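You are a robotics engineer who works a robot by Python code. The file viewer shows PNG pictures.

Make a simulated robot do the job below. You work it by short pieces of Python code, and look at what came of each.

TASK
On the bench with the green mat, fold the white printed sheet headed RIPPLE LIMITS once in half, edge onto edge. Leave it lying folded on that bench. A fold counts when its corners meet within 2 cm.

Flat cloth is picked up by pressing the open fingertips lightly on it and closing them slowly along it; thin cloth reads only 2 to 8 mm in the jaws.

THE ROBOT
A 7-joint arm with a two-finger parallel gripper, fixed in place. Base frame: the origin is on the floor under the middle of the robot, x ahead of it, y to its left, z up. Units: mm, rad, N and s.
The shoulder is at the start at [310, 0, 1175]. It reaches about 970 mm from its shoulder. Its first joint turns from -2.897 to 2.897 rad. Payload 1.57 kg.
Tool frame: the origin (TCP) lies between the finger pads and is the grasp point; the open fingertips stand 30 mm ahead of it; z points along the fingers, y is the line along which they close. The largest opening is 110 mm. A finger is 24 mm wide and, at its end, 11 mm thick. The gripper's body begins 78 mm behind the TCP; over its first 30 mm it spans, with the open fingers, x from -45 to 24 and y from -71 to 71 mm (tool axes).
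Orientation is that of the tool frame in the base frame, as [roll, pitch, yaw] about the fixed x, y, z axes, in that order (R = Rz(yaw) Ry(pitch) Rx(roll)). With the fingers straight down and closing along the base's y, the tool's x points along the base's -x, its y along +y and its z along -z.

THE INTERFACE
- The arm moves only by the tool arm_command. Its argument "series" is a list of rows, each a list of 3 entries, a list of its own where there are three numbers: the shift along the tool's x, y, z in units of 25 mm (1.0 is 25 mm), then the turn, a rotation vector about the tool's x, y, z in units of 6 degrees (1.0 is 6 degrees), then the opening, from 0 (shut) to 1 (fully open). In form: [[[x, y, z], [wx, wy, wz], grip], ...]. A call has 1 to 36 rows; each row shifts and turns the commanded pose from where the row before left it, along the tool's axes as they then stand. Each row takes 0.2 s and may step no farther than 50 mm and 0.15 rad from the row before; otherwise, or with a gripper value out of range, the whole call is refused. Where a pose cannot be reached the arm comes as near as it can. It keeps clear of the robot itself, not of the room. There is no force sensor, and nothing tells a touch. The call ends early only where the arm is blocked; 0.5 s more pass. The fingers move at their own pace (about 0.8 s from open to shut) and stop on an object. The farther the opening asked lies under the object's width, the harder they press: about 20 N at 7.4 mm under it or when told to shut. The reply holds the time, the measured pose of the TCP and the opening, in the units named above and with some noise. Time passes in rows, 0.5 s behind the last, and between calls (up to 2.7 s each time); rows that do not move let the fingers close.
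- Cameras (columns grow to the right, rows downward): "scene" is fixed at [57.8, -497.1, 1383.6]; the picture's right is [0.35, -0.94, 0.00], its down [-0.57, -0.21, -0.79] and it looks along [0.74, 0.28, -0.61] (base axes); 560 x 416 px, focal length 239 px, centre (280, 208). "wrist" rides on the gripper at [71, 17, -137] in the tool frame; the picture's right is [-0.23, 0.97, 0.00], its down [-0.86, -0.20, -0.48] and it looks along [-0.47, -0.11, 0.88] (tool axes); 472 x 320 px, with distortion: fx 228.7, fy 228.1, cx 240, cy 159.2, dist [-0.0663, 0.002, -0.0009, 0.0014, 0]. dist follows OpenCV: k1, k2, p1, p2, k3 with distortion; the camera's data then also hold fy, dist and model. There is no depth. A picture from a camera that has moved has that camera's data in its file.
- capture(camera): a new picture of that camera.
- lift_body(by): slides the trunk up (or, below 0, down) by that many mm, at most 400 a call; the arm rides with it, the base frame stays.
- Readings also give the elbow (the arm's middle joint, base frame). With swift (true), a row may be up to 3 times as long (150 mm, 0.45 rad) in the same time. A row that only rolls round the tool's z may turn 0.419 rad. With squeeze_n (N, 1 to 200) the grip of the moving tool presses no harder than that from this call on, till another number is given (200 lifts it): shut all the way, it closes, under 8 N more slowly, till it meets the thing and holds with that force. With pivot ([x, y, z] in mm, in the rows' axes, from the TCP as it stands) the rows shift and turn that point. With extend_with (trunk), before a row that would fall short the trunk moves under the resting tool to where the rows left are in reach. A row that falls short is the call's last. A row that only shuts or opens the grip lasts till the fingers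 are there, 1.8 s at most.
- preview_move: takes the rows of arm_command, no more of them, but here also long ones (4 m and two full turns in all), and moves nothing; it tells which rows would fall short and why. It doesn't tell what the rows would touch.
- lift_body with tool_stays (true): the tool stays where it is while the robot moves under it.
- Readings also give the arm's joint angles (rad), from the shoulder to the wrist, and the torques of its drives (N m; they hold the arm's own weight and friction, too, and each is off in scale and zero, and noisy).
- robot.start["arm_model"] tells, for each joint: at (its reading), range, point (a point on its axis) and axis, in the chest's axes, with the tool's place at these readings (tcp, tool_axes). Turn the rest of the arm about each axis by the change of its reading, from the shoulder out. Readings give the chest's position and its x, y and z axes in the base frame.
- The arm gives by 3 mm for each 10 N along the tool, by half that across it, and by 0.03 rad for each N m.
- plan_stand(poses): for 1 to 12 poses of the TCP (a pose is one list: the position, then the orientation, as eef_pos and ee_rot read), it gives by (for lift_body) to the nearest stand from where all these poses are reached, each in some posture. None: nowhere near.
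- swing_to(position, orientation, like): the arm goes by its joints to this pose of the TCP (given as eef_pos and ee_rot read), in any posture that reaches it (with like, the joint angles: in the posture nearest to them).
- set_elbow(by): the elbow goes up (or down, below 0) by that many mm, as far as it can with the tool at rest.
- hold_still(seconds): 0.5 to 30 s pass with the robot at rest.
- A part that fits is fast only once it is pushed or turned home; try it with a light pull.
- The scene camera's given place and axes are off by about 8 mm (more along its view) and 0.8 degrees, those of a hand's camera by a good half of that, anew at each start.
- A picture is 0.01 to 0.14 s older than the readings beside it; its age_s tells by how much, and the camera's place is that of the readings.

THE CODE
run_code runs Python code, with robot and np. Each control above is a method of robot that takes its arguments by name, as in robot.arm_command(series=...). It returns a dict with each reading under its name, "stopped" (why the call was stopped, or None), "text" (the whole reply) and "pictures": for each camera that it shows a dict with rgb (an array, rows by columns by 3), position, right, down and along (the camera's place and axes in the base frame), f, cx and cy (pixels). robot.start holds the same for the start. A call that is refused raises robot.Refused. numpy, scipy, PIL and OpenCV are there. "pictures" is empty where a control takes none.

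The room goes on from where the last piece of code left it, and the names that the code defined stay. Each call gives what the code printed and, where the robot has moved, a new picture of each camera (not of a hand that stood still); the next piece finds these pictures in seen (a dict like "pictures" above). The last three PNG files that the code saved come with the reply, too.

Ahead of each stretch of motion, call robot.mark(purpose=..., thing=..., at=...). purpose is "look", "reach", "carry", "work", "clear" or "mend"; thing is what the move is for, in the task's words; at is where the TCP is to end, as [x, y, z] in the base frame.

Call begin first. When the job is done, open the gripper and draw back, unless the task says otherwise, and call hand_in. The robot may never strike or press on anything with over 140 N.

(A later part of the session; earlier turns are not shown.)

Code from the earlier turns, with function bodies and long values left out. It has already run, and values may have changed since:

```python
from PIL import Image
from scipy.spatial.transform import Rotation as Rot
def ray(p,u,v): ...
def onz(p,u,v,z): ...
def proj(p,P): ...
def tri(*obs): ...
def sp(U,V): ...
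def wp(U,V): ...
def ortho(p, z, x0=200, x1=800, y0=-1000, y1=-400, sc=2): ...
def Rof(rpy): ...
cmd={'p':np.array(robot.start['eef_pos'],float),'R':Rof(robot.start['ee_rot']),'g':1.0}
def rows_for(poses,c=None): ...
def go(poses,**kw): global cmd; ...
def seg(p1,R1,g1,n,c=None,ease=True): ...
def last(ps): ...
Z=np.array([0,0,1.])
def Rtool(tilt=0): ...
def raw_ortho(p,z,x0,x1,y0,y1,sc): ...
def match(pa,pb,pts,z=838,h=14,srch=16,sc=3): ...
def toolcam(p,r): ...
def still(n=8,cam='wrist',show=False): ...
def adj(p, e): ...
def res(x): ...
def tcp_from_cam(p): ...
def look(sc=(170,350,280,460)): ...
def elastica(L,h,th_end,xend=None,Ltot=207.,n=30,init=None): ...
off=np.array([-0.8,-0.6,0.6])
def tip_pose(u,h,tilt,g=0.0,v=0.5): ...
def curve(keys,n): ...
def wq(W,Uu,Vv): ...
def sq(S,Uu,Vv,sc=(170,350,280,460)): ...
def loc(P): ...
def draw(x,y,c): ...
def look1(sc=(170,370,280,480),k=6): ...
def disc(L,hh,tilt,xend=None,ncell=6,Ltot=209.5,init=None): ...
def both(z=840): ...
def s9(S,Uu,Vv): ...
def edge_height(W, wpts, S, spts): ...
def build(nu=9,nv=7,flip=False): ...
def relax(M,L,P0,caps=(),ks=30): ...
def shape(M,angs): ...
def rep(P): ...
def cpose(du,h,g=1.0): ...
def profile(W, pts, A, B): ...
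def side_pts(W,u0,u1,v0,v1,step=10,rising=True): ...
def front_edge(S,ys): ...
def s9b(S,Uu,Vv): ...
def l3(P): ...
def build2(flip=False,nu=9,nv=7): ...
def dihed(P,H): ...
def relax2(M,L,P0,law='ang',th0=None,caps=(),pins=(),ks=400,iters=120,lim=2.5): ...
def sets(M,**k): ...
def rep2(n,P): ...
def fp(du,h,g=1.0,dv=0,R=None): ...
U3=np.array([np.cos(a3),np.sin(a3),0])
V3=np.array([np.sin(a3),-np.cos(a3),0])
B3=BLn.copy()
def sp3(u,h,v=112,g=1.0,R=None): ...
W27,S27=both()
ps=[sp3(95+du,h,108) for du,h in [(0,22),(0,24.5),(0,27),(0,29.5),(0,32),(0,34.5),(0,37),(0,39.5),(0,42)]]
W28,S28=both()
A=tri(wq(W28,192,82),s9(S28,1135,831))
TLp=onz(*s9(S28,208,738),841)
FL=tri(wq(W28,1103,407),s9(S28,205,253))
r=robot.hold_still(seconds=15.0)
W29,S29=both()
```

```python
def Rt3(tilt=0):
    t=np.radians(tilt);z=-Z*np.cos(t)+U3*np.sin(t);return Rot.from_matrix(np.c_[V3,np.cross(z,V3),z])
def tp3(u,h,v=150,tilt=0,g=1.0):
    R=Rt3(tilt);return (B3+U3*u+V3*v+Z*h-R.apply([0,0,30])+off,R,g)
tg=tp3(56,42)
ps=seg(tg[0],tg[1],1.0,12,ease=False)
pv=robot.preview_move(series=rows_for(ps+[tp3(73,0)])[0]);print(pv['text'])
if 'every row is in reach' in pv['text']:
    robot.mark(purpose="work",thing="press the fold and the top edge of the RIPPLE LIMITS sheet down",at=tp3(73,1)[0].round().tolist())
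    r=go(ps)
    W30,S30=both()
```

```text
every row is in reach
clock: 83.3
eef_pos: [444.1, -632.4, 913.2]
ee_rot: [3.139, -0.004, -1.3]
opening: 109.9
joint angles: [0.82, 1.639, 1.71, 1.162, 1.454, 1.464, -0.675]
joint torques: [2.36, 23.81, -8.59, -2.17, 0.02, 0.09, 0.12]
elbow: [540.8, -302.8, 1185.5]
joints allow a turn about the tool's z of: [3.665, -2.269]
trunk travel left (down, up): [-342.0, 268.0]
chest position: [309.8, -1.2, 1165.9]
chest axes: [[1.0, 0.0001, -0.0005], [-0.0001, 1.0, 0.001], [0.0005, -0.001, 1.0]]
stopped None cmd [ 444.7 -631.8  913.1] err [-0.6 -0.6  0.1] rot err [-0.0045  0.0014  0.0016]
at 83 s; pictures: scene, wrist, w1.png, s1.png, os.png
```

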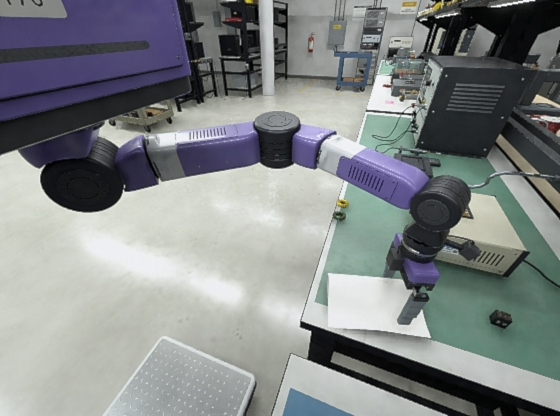

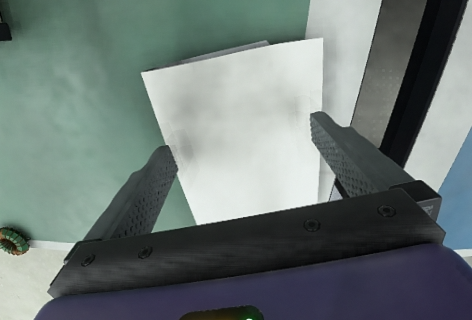

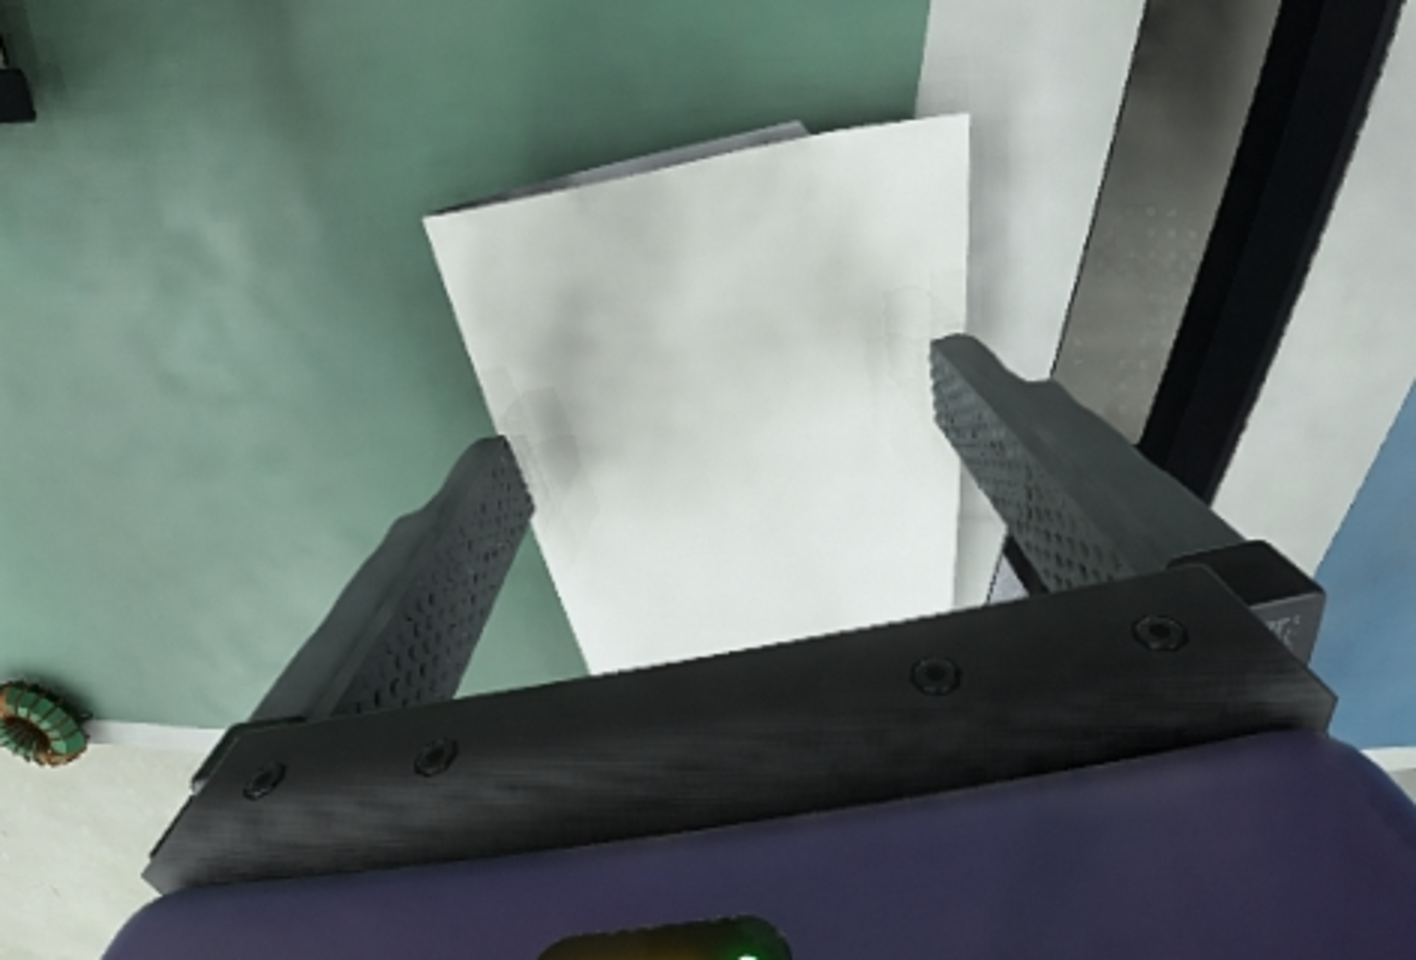

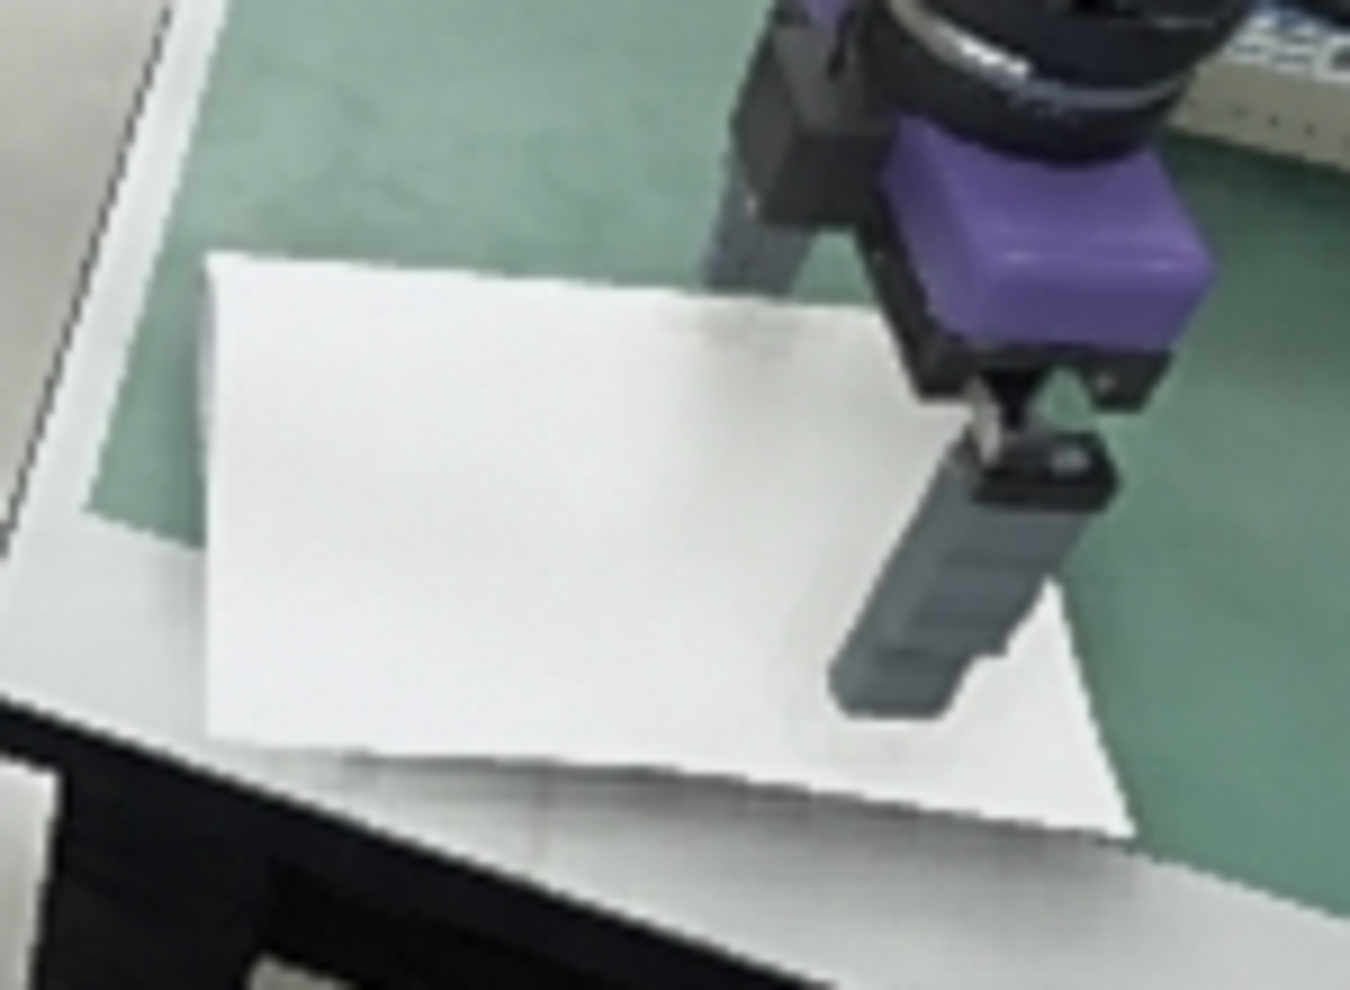

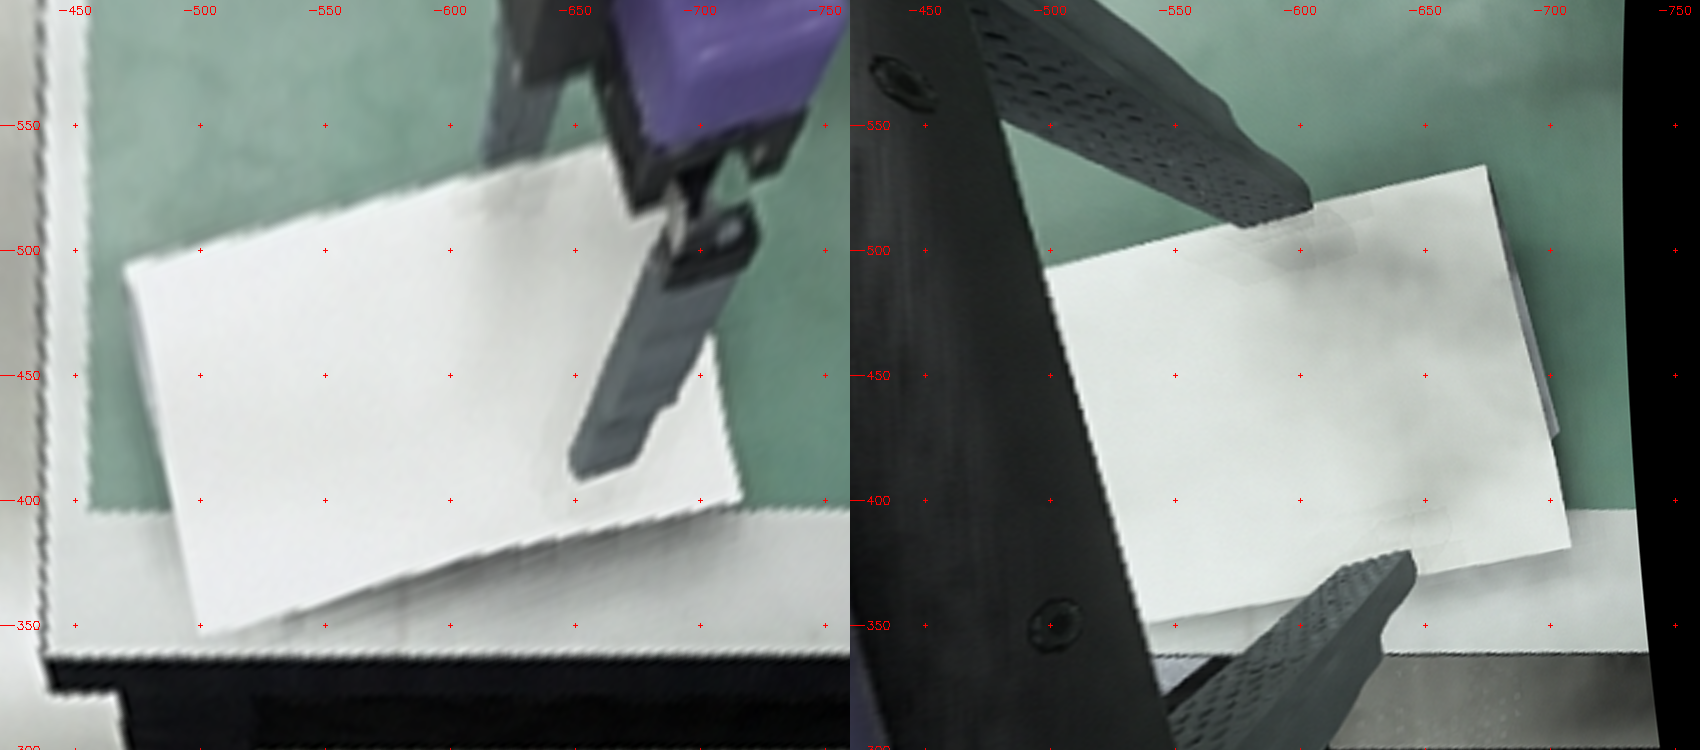

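```python
X,e=tri(wq(W30,423,217),s9(S29,988,322));print('fold right',l3(X),e)
X,e=tri(wq(W30,969,114),s9(S30,1134,836));print('front right',l3(X),e)
ps=[tp3(u,h) for u,h in [(52,38),(52,33),(55,28),(59,22),(62,16),(65,10),(67,5),(68,2),(68,0),(68,-1.5)]]
r=go(ps)
W31,S31=both()
```

```text
fold right [113.8 216.6  35.2] [1.1, 1.1]
front right [-20.1 208.8  20.1] [0.5, 0.5]
clock: 85.5
eef_pos: [455.6, -628.6, 871.8]
ee_rot: [3.141, -0.004, -1.301]
opening: 109.9
joint angles: [0.808, 1.583, 1.745, 1.159, 1.492, 1.41, -0.656]
joint torques: [2.34, 21.16, -6.6, -1.78, 0.07, -0.03, 0.02]
elbow: [547.2, -301.6, 1165.3]
joints allow a turn about the tool's z of: [3.665, -2.269]
trunk travel left (down, up): [-350.0, 260.0]
chest position: [309.7, -1.1, 1166.0]
chest axes: [[1.0, 0.0, -0.0004], [0.0, 1.0, 0.0009], [0.0004, -0.0009, 1.0]]
stopped None cmd [ 456.2 -628.6  869.6] err [-0.6  0.   2.2] rot err [-0.004  -0.0005  0.0006]
at 86 s; pictures: scene, wrist, w1.png, s1.png, os.png
```

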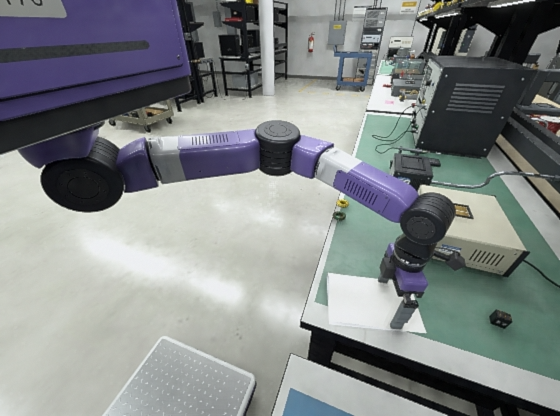

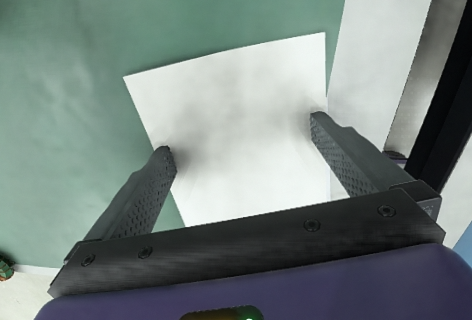

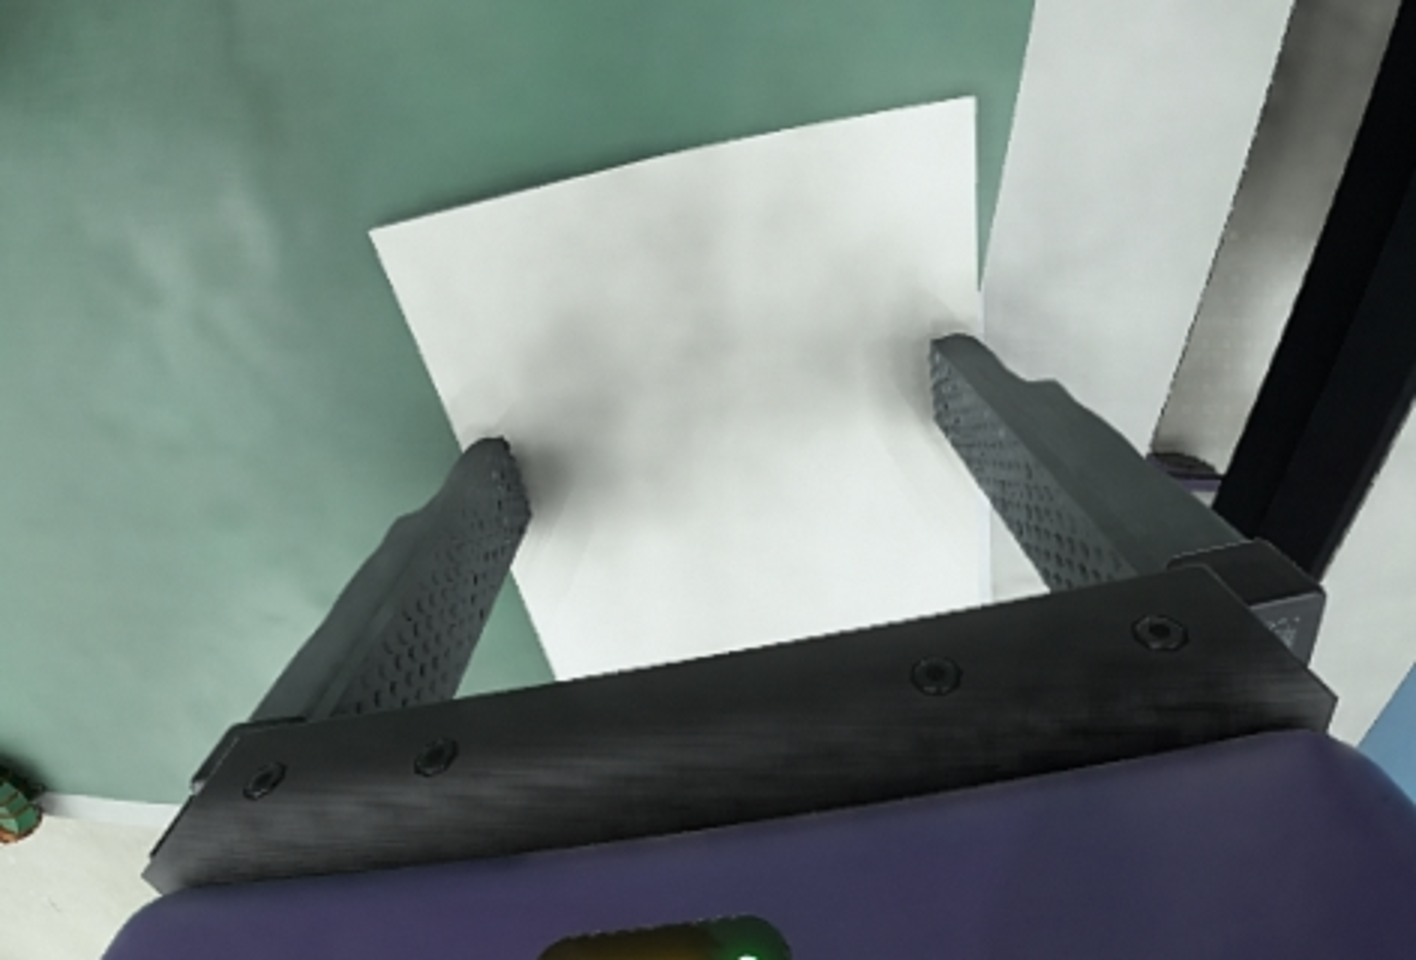

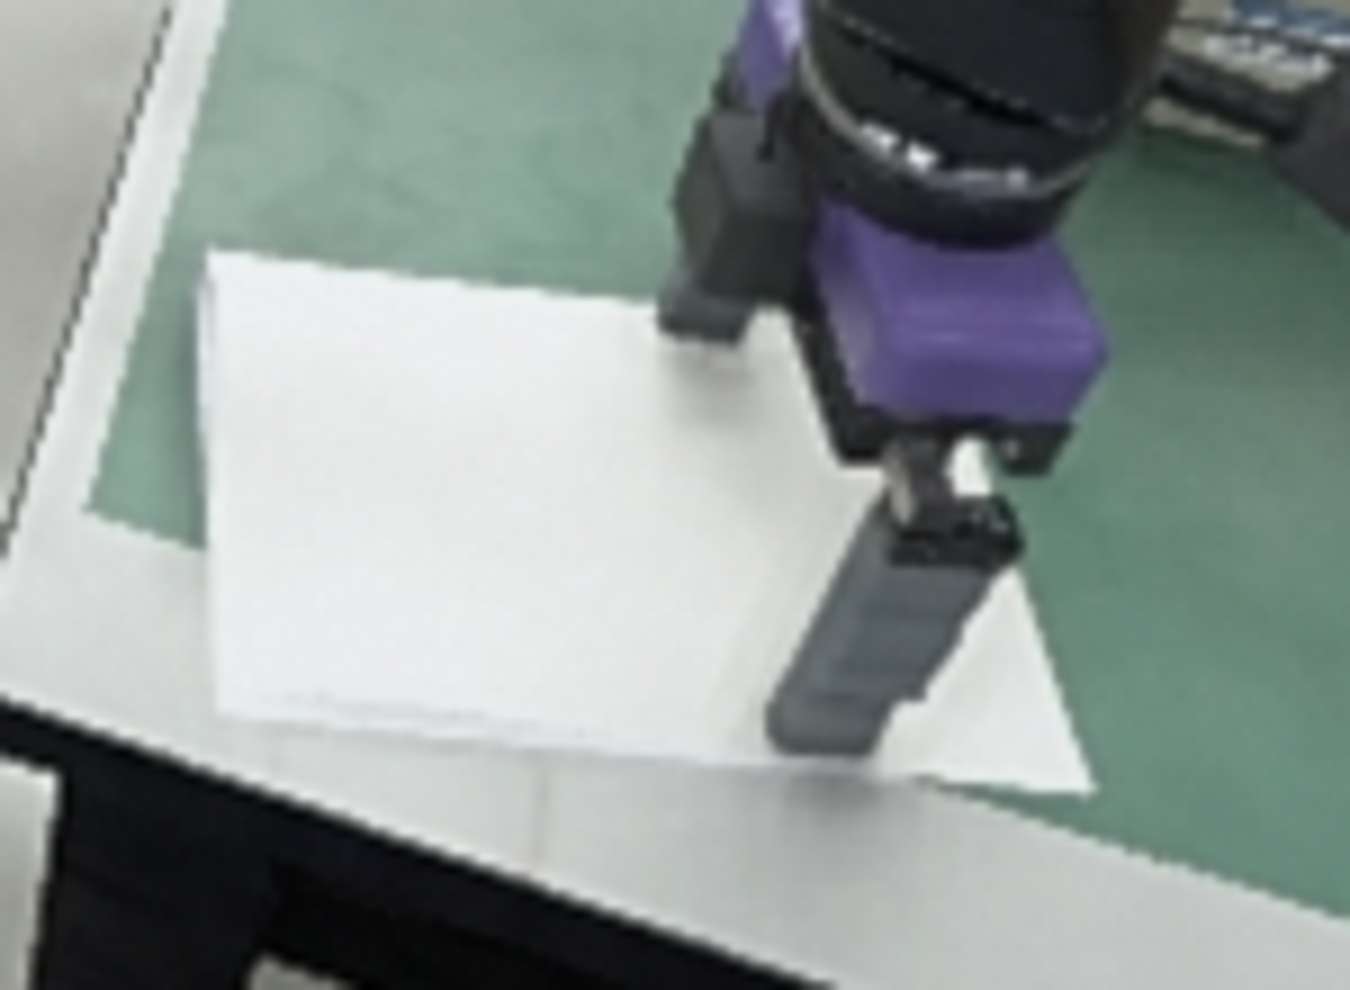

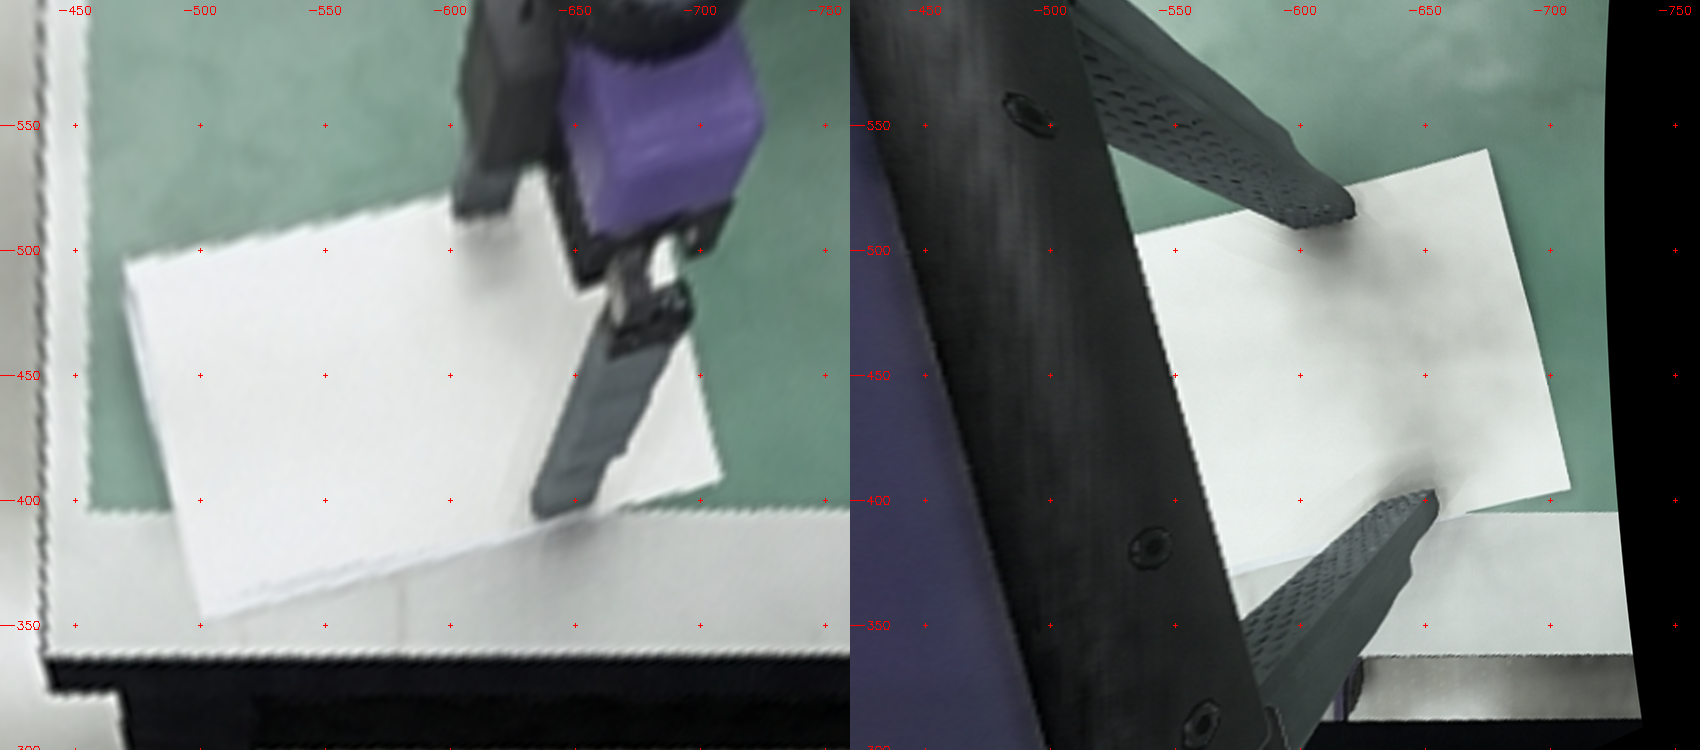

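```python
r=robot.hold_still(seconds=15.0)
piv_t=np.array([0,64,30.]);piv=cmd['p']+cmd['R'].apply(piv_t)
def pp(tilt,dz=0,du=0): 
    R=Rt3(tilt);return (piv+Z*dz+U3*du-R.apply(piv_t),R,1.0)
ps=[pp(t,0.5) for t in (1,2.5,4.5,6.5,8.5,10.5,12.5,14.5,16.5,18.5,20,21)]
robot.mark(purpose="clear",thing="ease off the fold of the RIPPLE LIMITS sheet",at=ps[-1][0].round().tolist())
r=go(ps)
W32,S32=both()
```

```text
clock: 103.4
eef_pos: [440.7, -633.3, 893.3]
ee_rot: [-2.781, 0.003, -1.303]
opening: 109.1
joint angles: [1.021, 1.663, 1.888, 1.072, 1.593, 1.59, -0.775]
joint torques: [2.02, 22.02, -5.85, -3.47, 0.34, 0.3, -0.02]
elbow: [478.4, -343.1, 1194.0]
joints allow a turn about the tool's z of: [3.665, -2.269]
trunk travel left (down, up): [-342.0, 268.0]
chest position: [309.6, -1.2, 1166.0]
chest axes: [[1.0, 0.0, -0.0003], [0.0, 1.0, 0.0009], [0.0003, -0.0009, 1.0]]
stopped None cmd [ 441.8 -632.6  891. ] err [-1.1 -0.7  2.3] rot err [ 0.0013  0.0065 -0.0014]
at 103 s; pictures: scene, wrist, w1.png, s1.png, os.png
```

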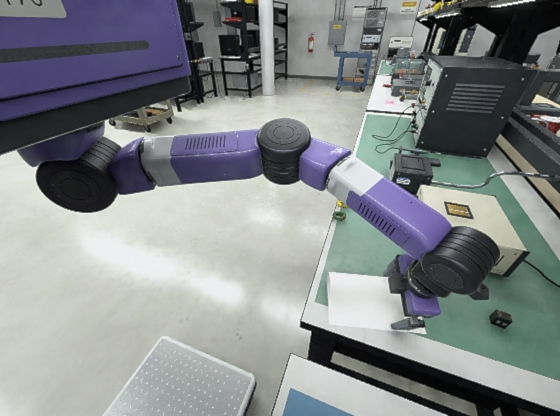

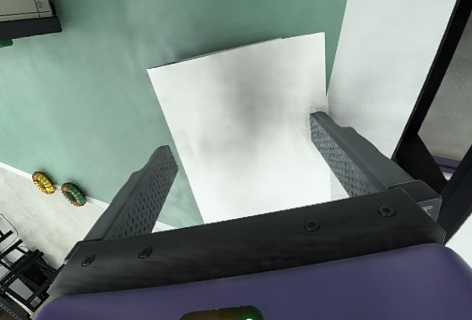

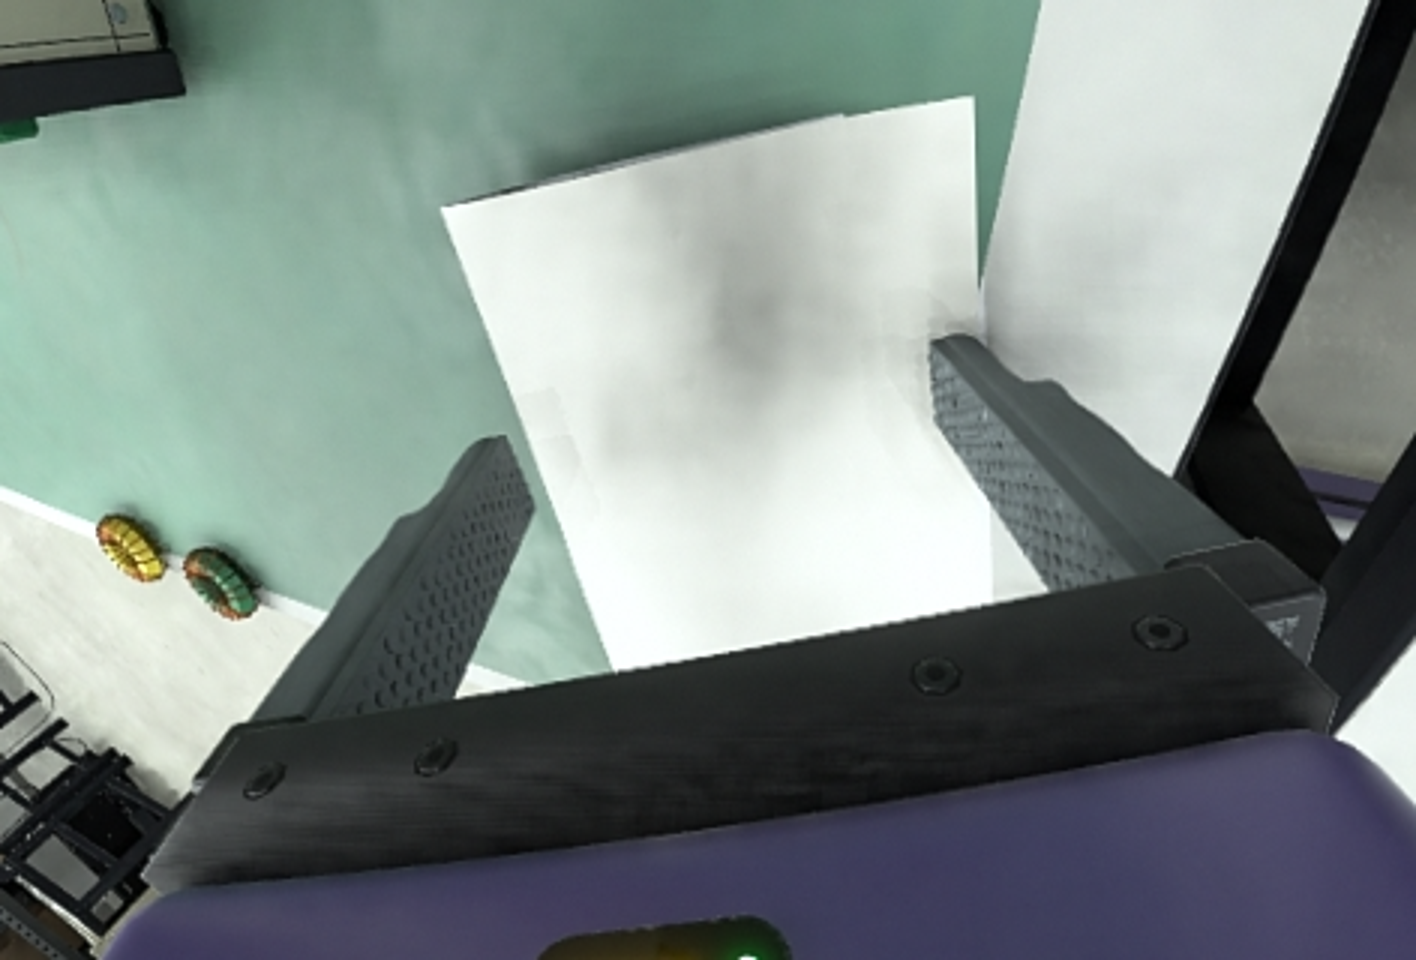

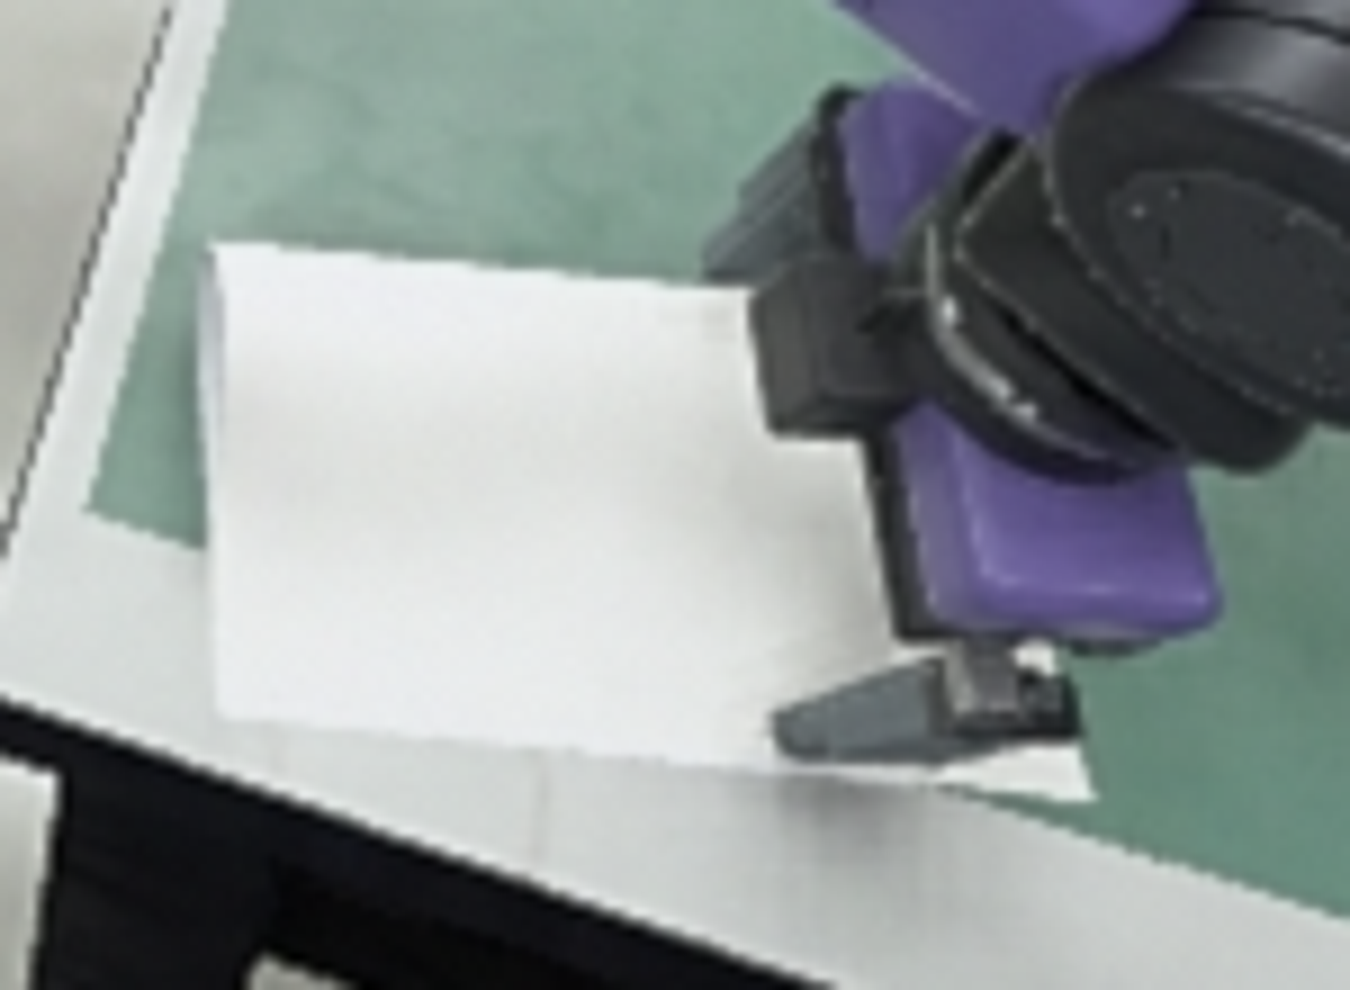

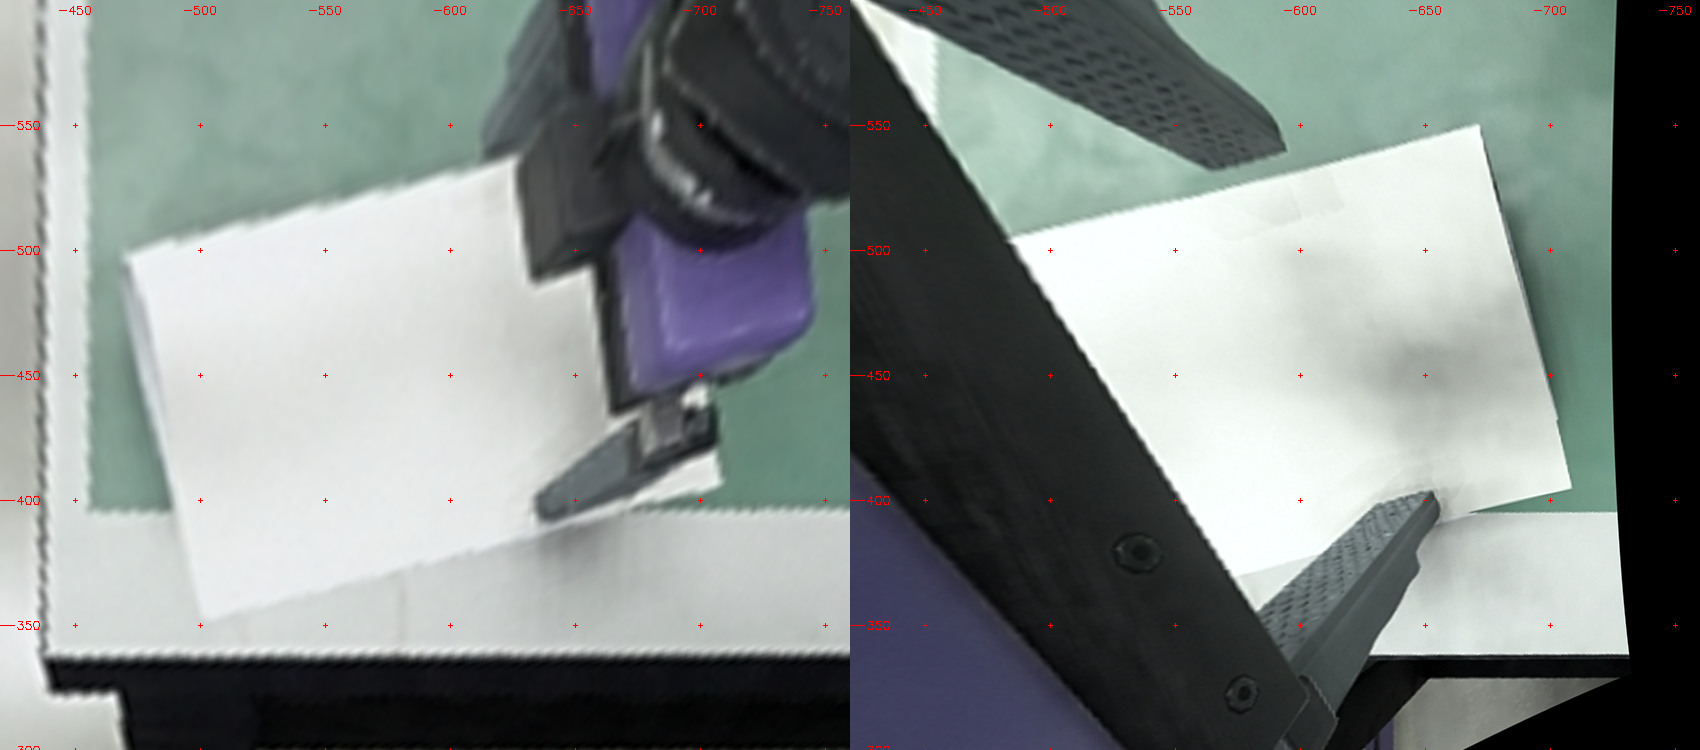

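```python
W,S=both()
import inspect
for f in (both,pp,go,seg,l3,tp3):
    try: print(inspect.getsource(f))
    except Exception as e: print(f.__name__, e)
print(cmd)
print(last['eef_pos'] if isinstance(last,dict) else last)
```

```text
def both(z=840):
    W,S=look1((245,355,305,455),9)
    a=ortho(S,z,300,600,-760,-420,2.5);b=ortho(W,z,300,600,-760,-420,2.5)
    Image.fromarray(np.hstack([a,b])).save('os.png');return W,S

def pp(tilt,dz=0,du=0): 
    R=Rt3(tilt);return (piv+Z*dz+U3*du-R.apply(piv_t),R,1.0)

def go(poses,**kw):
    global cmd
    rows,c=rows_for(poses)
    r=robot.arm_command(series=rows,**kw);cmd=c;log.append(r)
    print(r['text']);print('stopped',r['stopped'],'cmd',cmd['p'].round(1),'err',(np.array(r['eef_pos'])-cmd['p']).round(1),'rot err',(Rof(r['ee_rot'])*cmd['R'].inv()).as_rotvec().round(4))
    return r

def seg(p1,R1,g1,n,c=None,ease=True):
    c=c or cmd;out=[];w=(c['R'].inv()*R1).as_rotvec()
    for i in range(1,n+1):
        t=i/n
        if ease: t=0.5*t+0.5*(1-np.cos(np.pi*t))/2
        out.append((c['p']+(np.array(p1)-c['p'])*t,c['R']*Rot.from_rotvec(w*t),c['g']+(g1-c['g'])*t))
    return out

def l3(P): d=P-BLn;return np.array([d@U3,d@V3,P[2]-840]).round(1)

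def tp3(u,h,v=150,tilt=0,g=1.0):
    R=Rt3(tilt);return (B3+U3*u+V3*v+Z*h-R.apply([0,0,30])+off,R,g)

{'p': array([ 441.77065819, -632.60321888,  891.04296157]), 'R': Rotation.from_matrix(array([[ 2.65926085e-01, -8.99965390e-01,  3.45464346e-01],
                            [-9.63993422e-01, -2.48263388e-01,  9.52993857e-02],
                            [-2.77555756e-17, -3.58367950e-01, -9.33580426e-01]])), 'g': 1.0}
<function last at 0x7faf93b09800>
at 103 s; pictures: w1.png, s1.png, os.png
```

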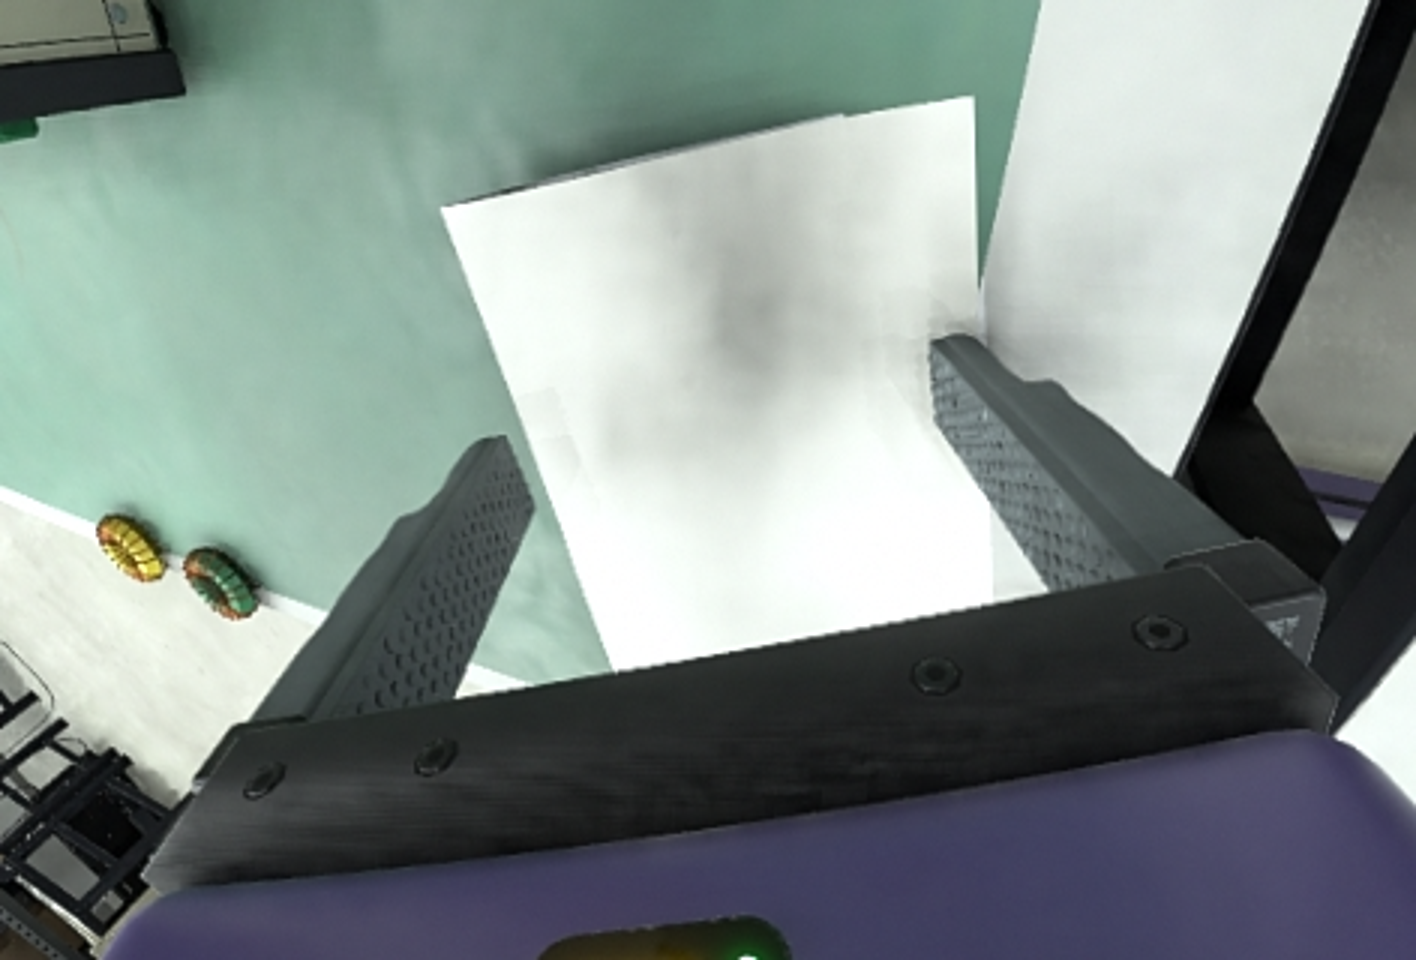

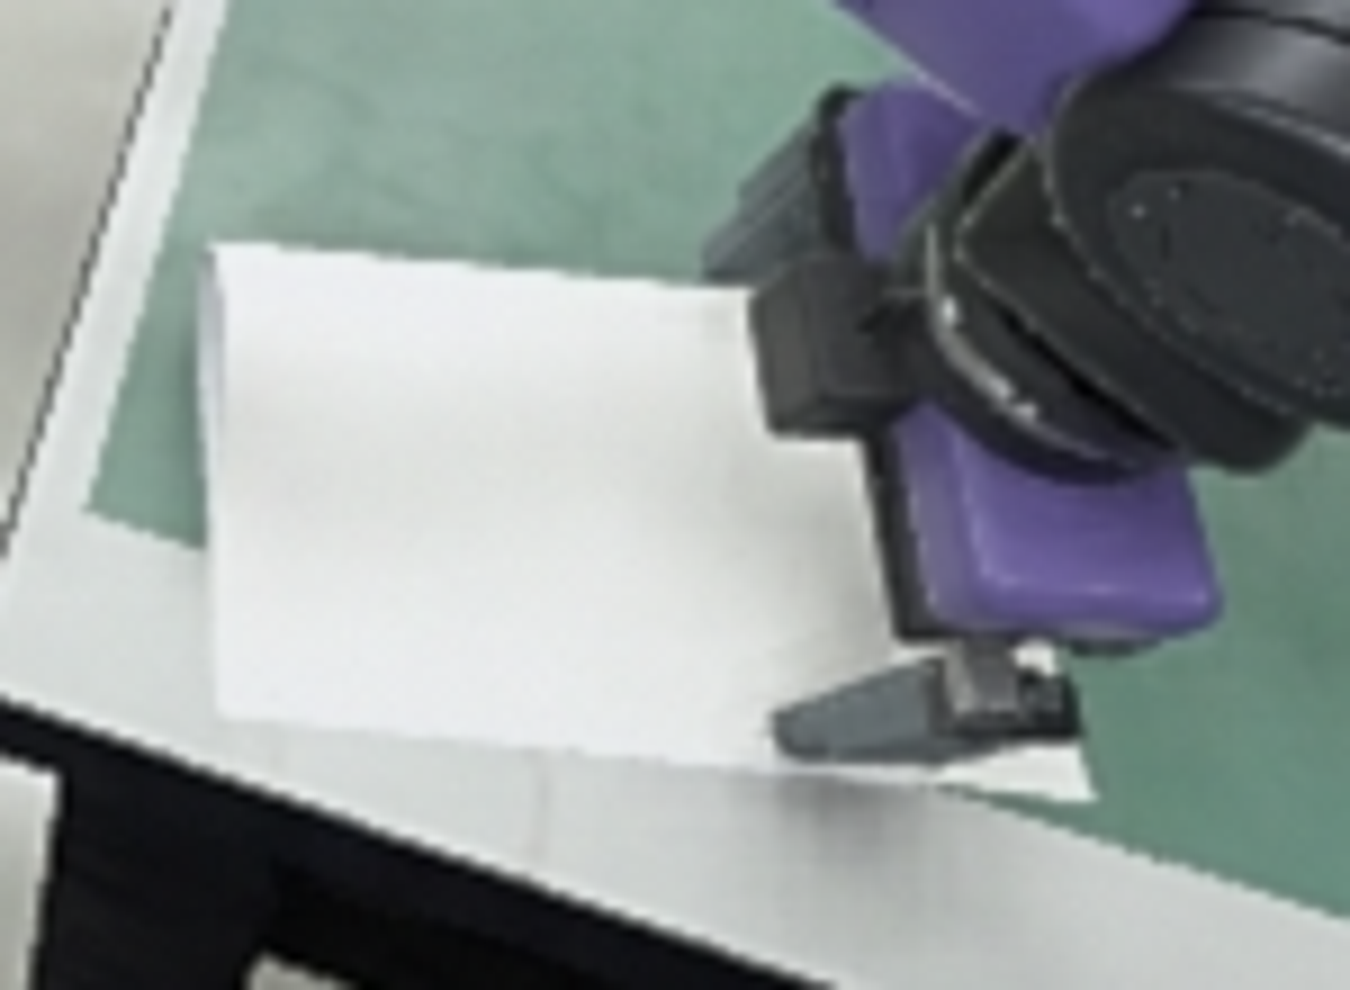

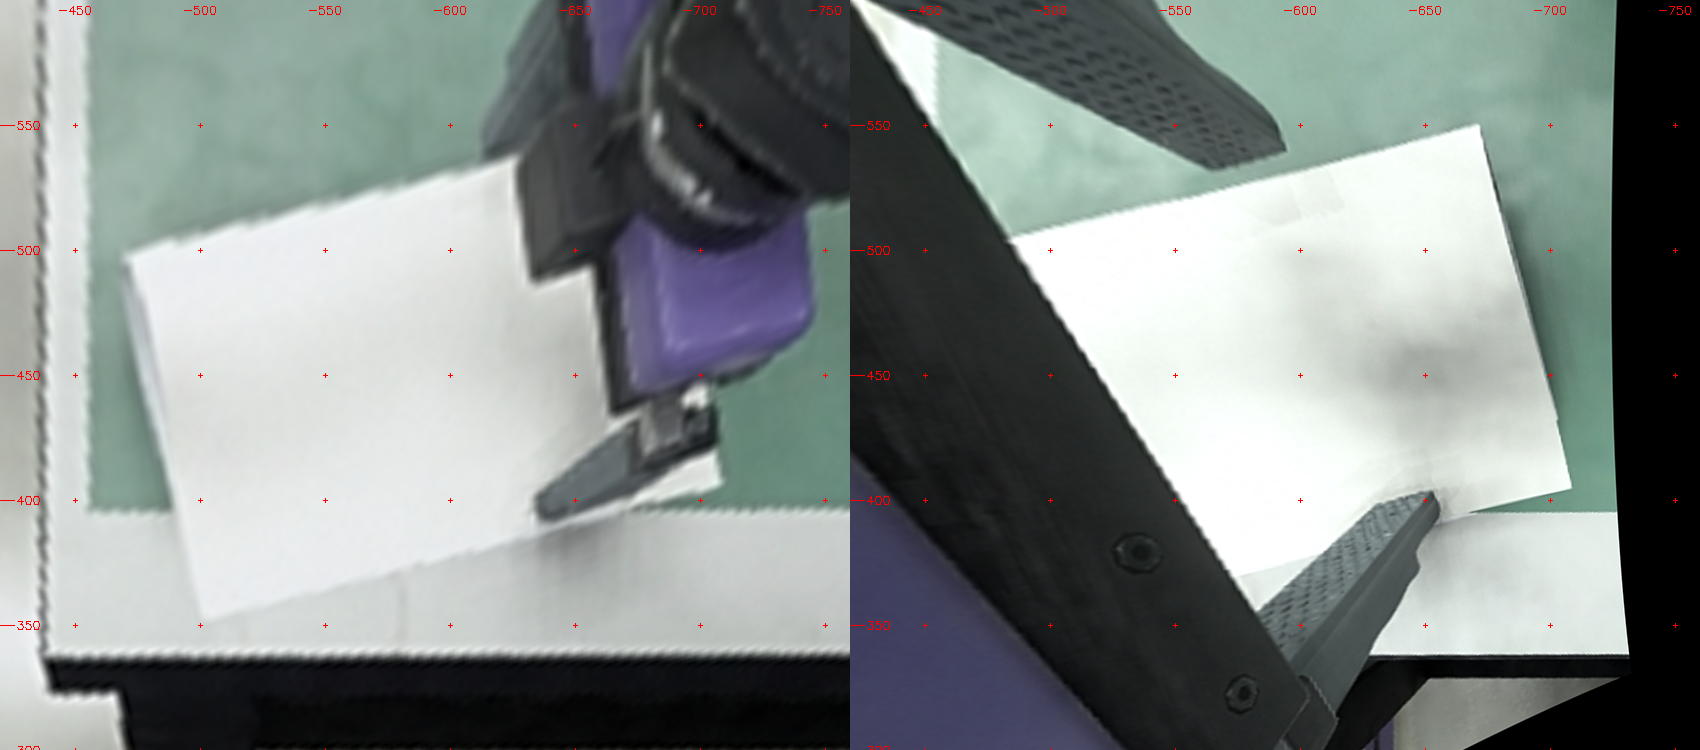

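```python
pe=pp(21,32)[0]
robot.mark(purpose="clear",thing="folded RIPPLE LIMITS sheet",at=[float(x) for x in pe])
dzs=[1.5,2.5,3.5,4.5,6,7.5,9,11,13,15.5,18,21,24,27,30,32]
r=go([pp(21,d) for d in dzs])
W,S=both()
```

```text
clock: 106.9
eef_pos: [441.5, -632.9, 923.2]
ee_rot: [-2.779, 0.003, -1.303]
opening: 109.7
joint angles: [1.012, 1.705, 1.869, 1.087, 1.571, 1.628, -0.768]
joint torques: [2.16, 24.2, -7.74, -3.27, 0.24, 0.49, 0.01]
elbow: [478.7, -340.0, 1208.3]
joints allow a turn about the tool's z of: [3.665, -2.269]
trunk travel left (down, up): [-342.0, 268.0]
chest position: [309.7, -1.3, 1166.0]
chest axes: [[1.0, 0.0, -0.0004], [0.0, 1.0, 0.001], [0.0004, -0.001, 1.0]]
stopped None cmd [ 441.8 -632.6  922.5] err [-0.3 -0.3  0.7] rot err [ 0.0019  0.0046 -0.0014]
at 107 s; pictures: scene, wrist, w1.png, s1.png, os.png
```

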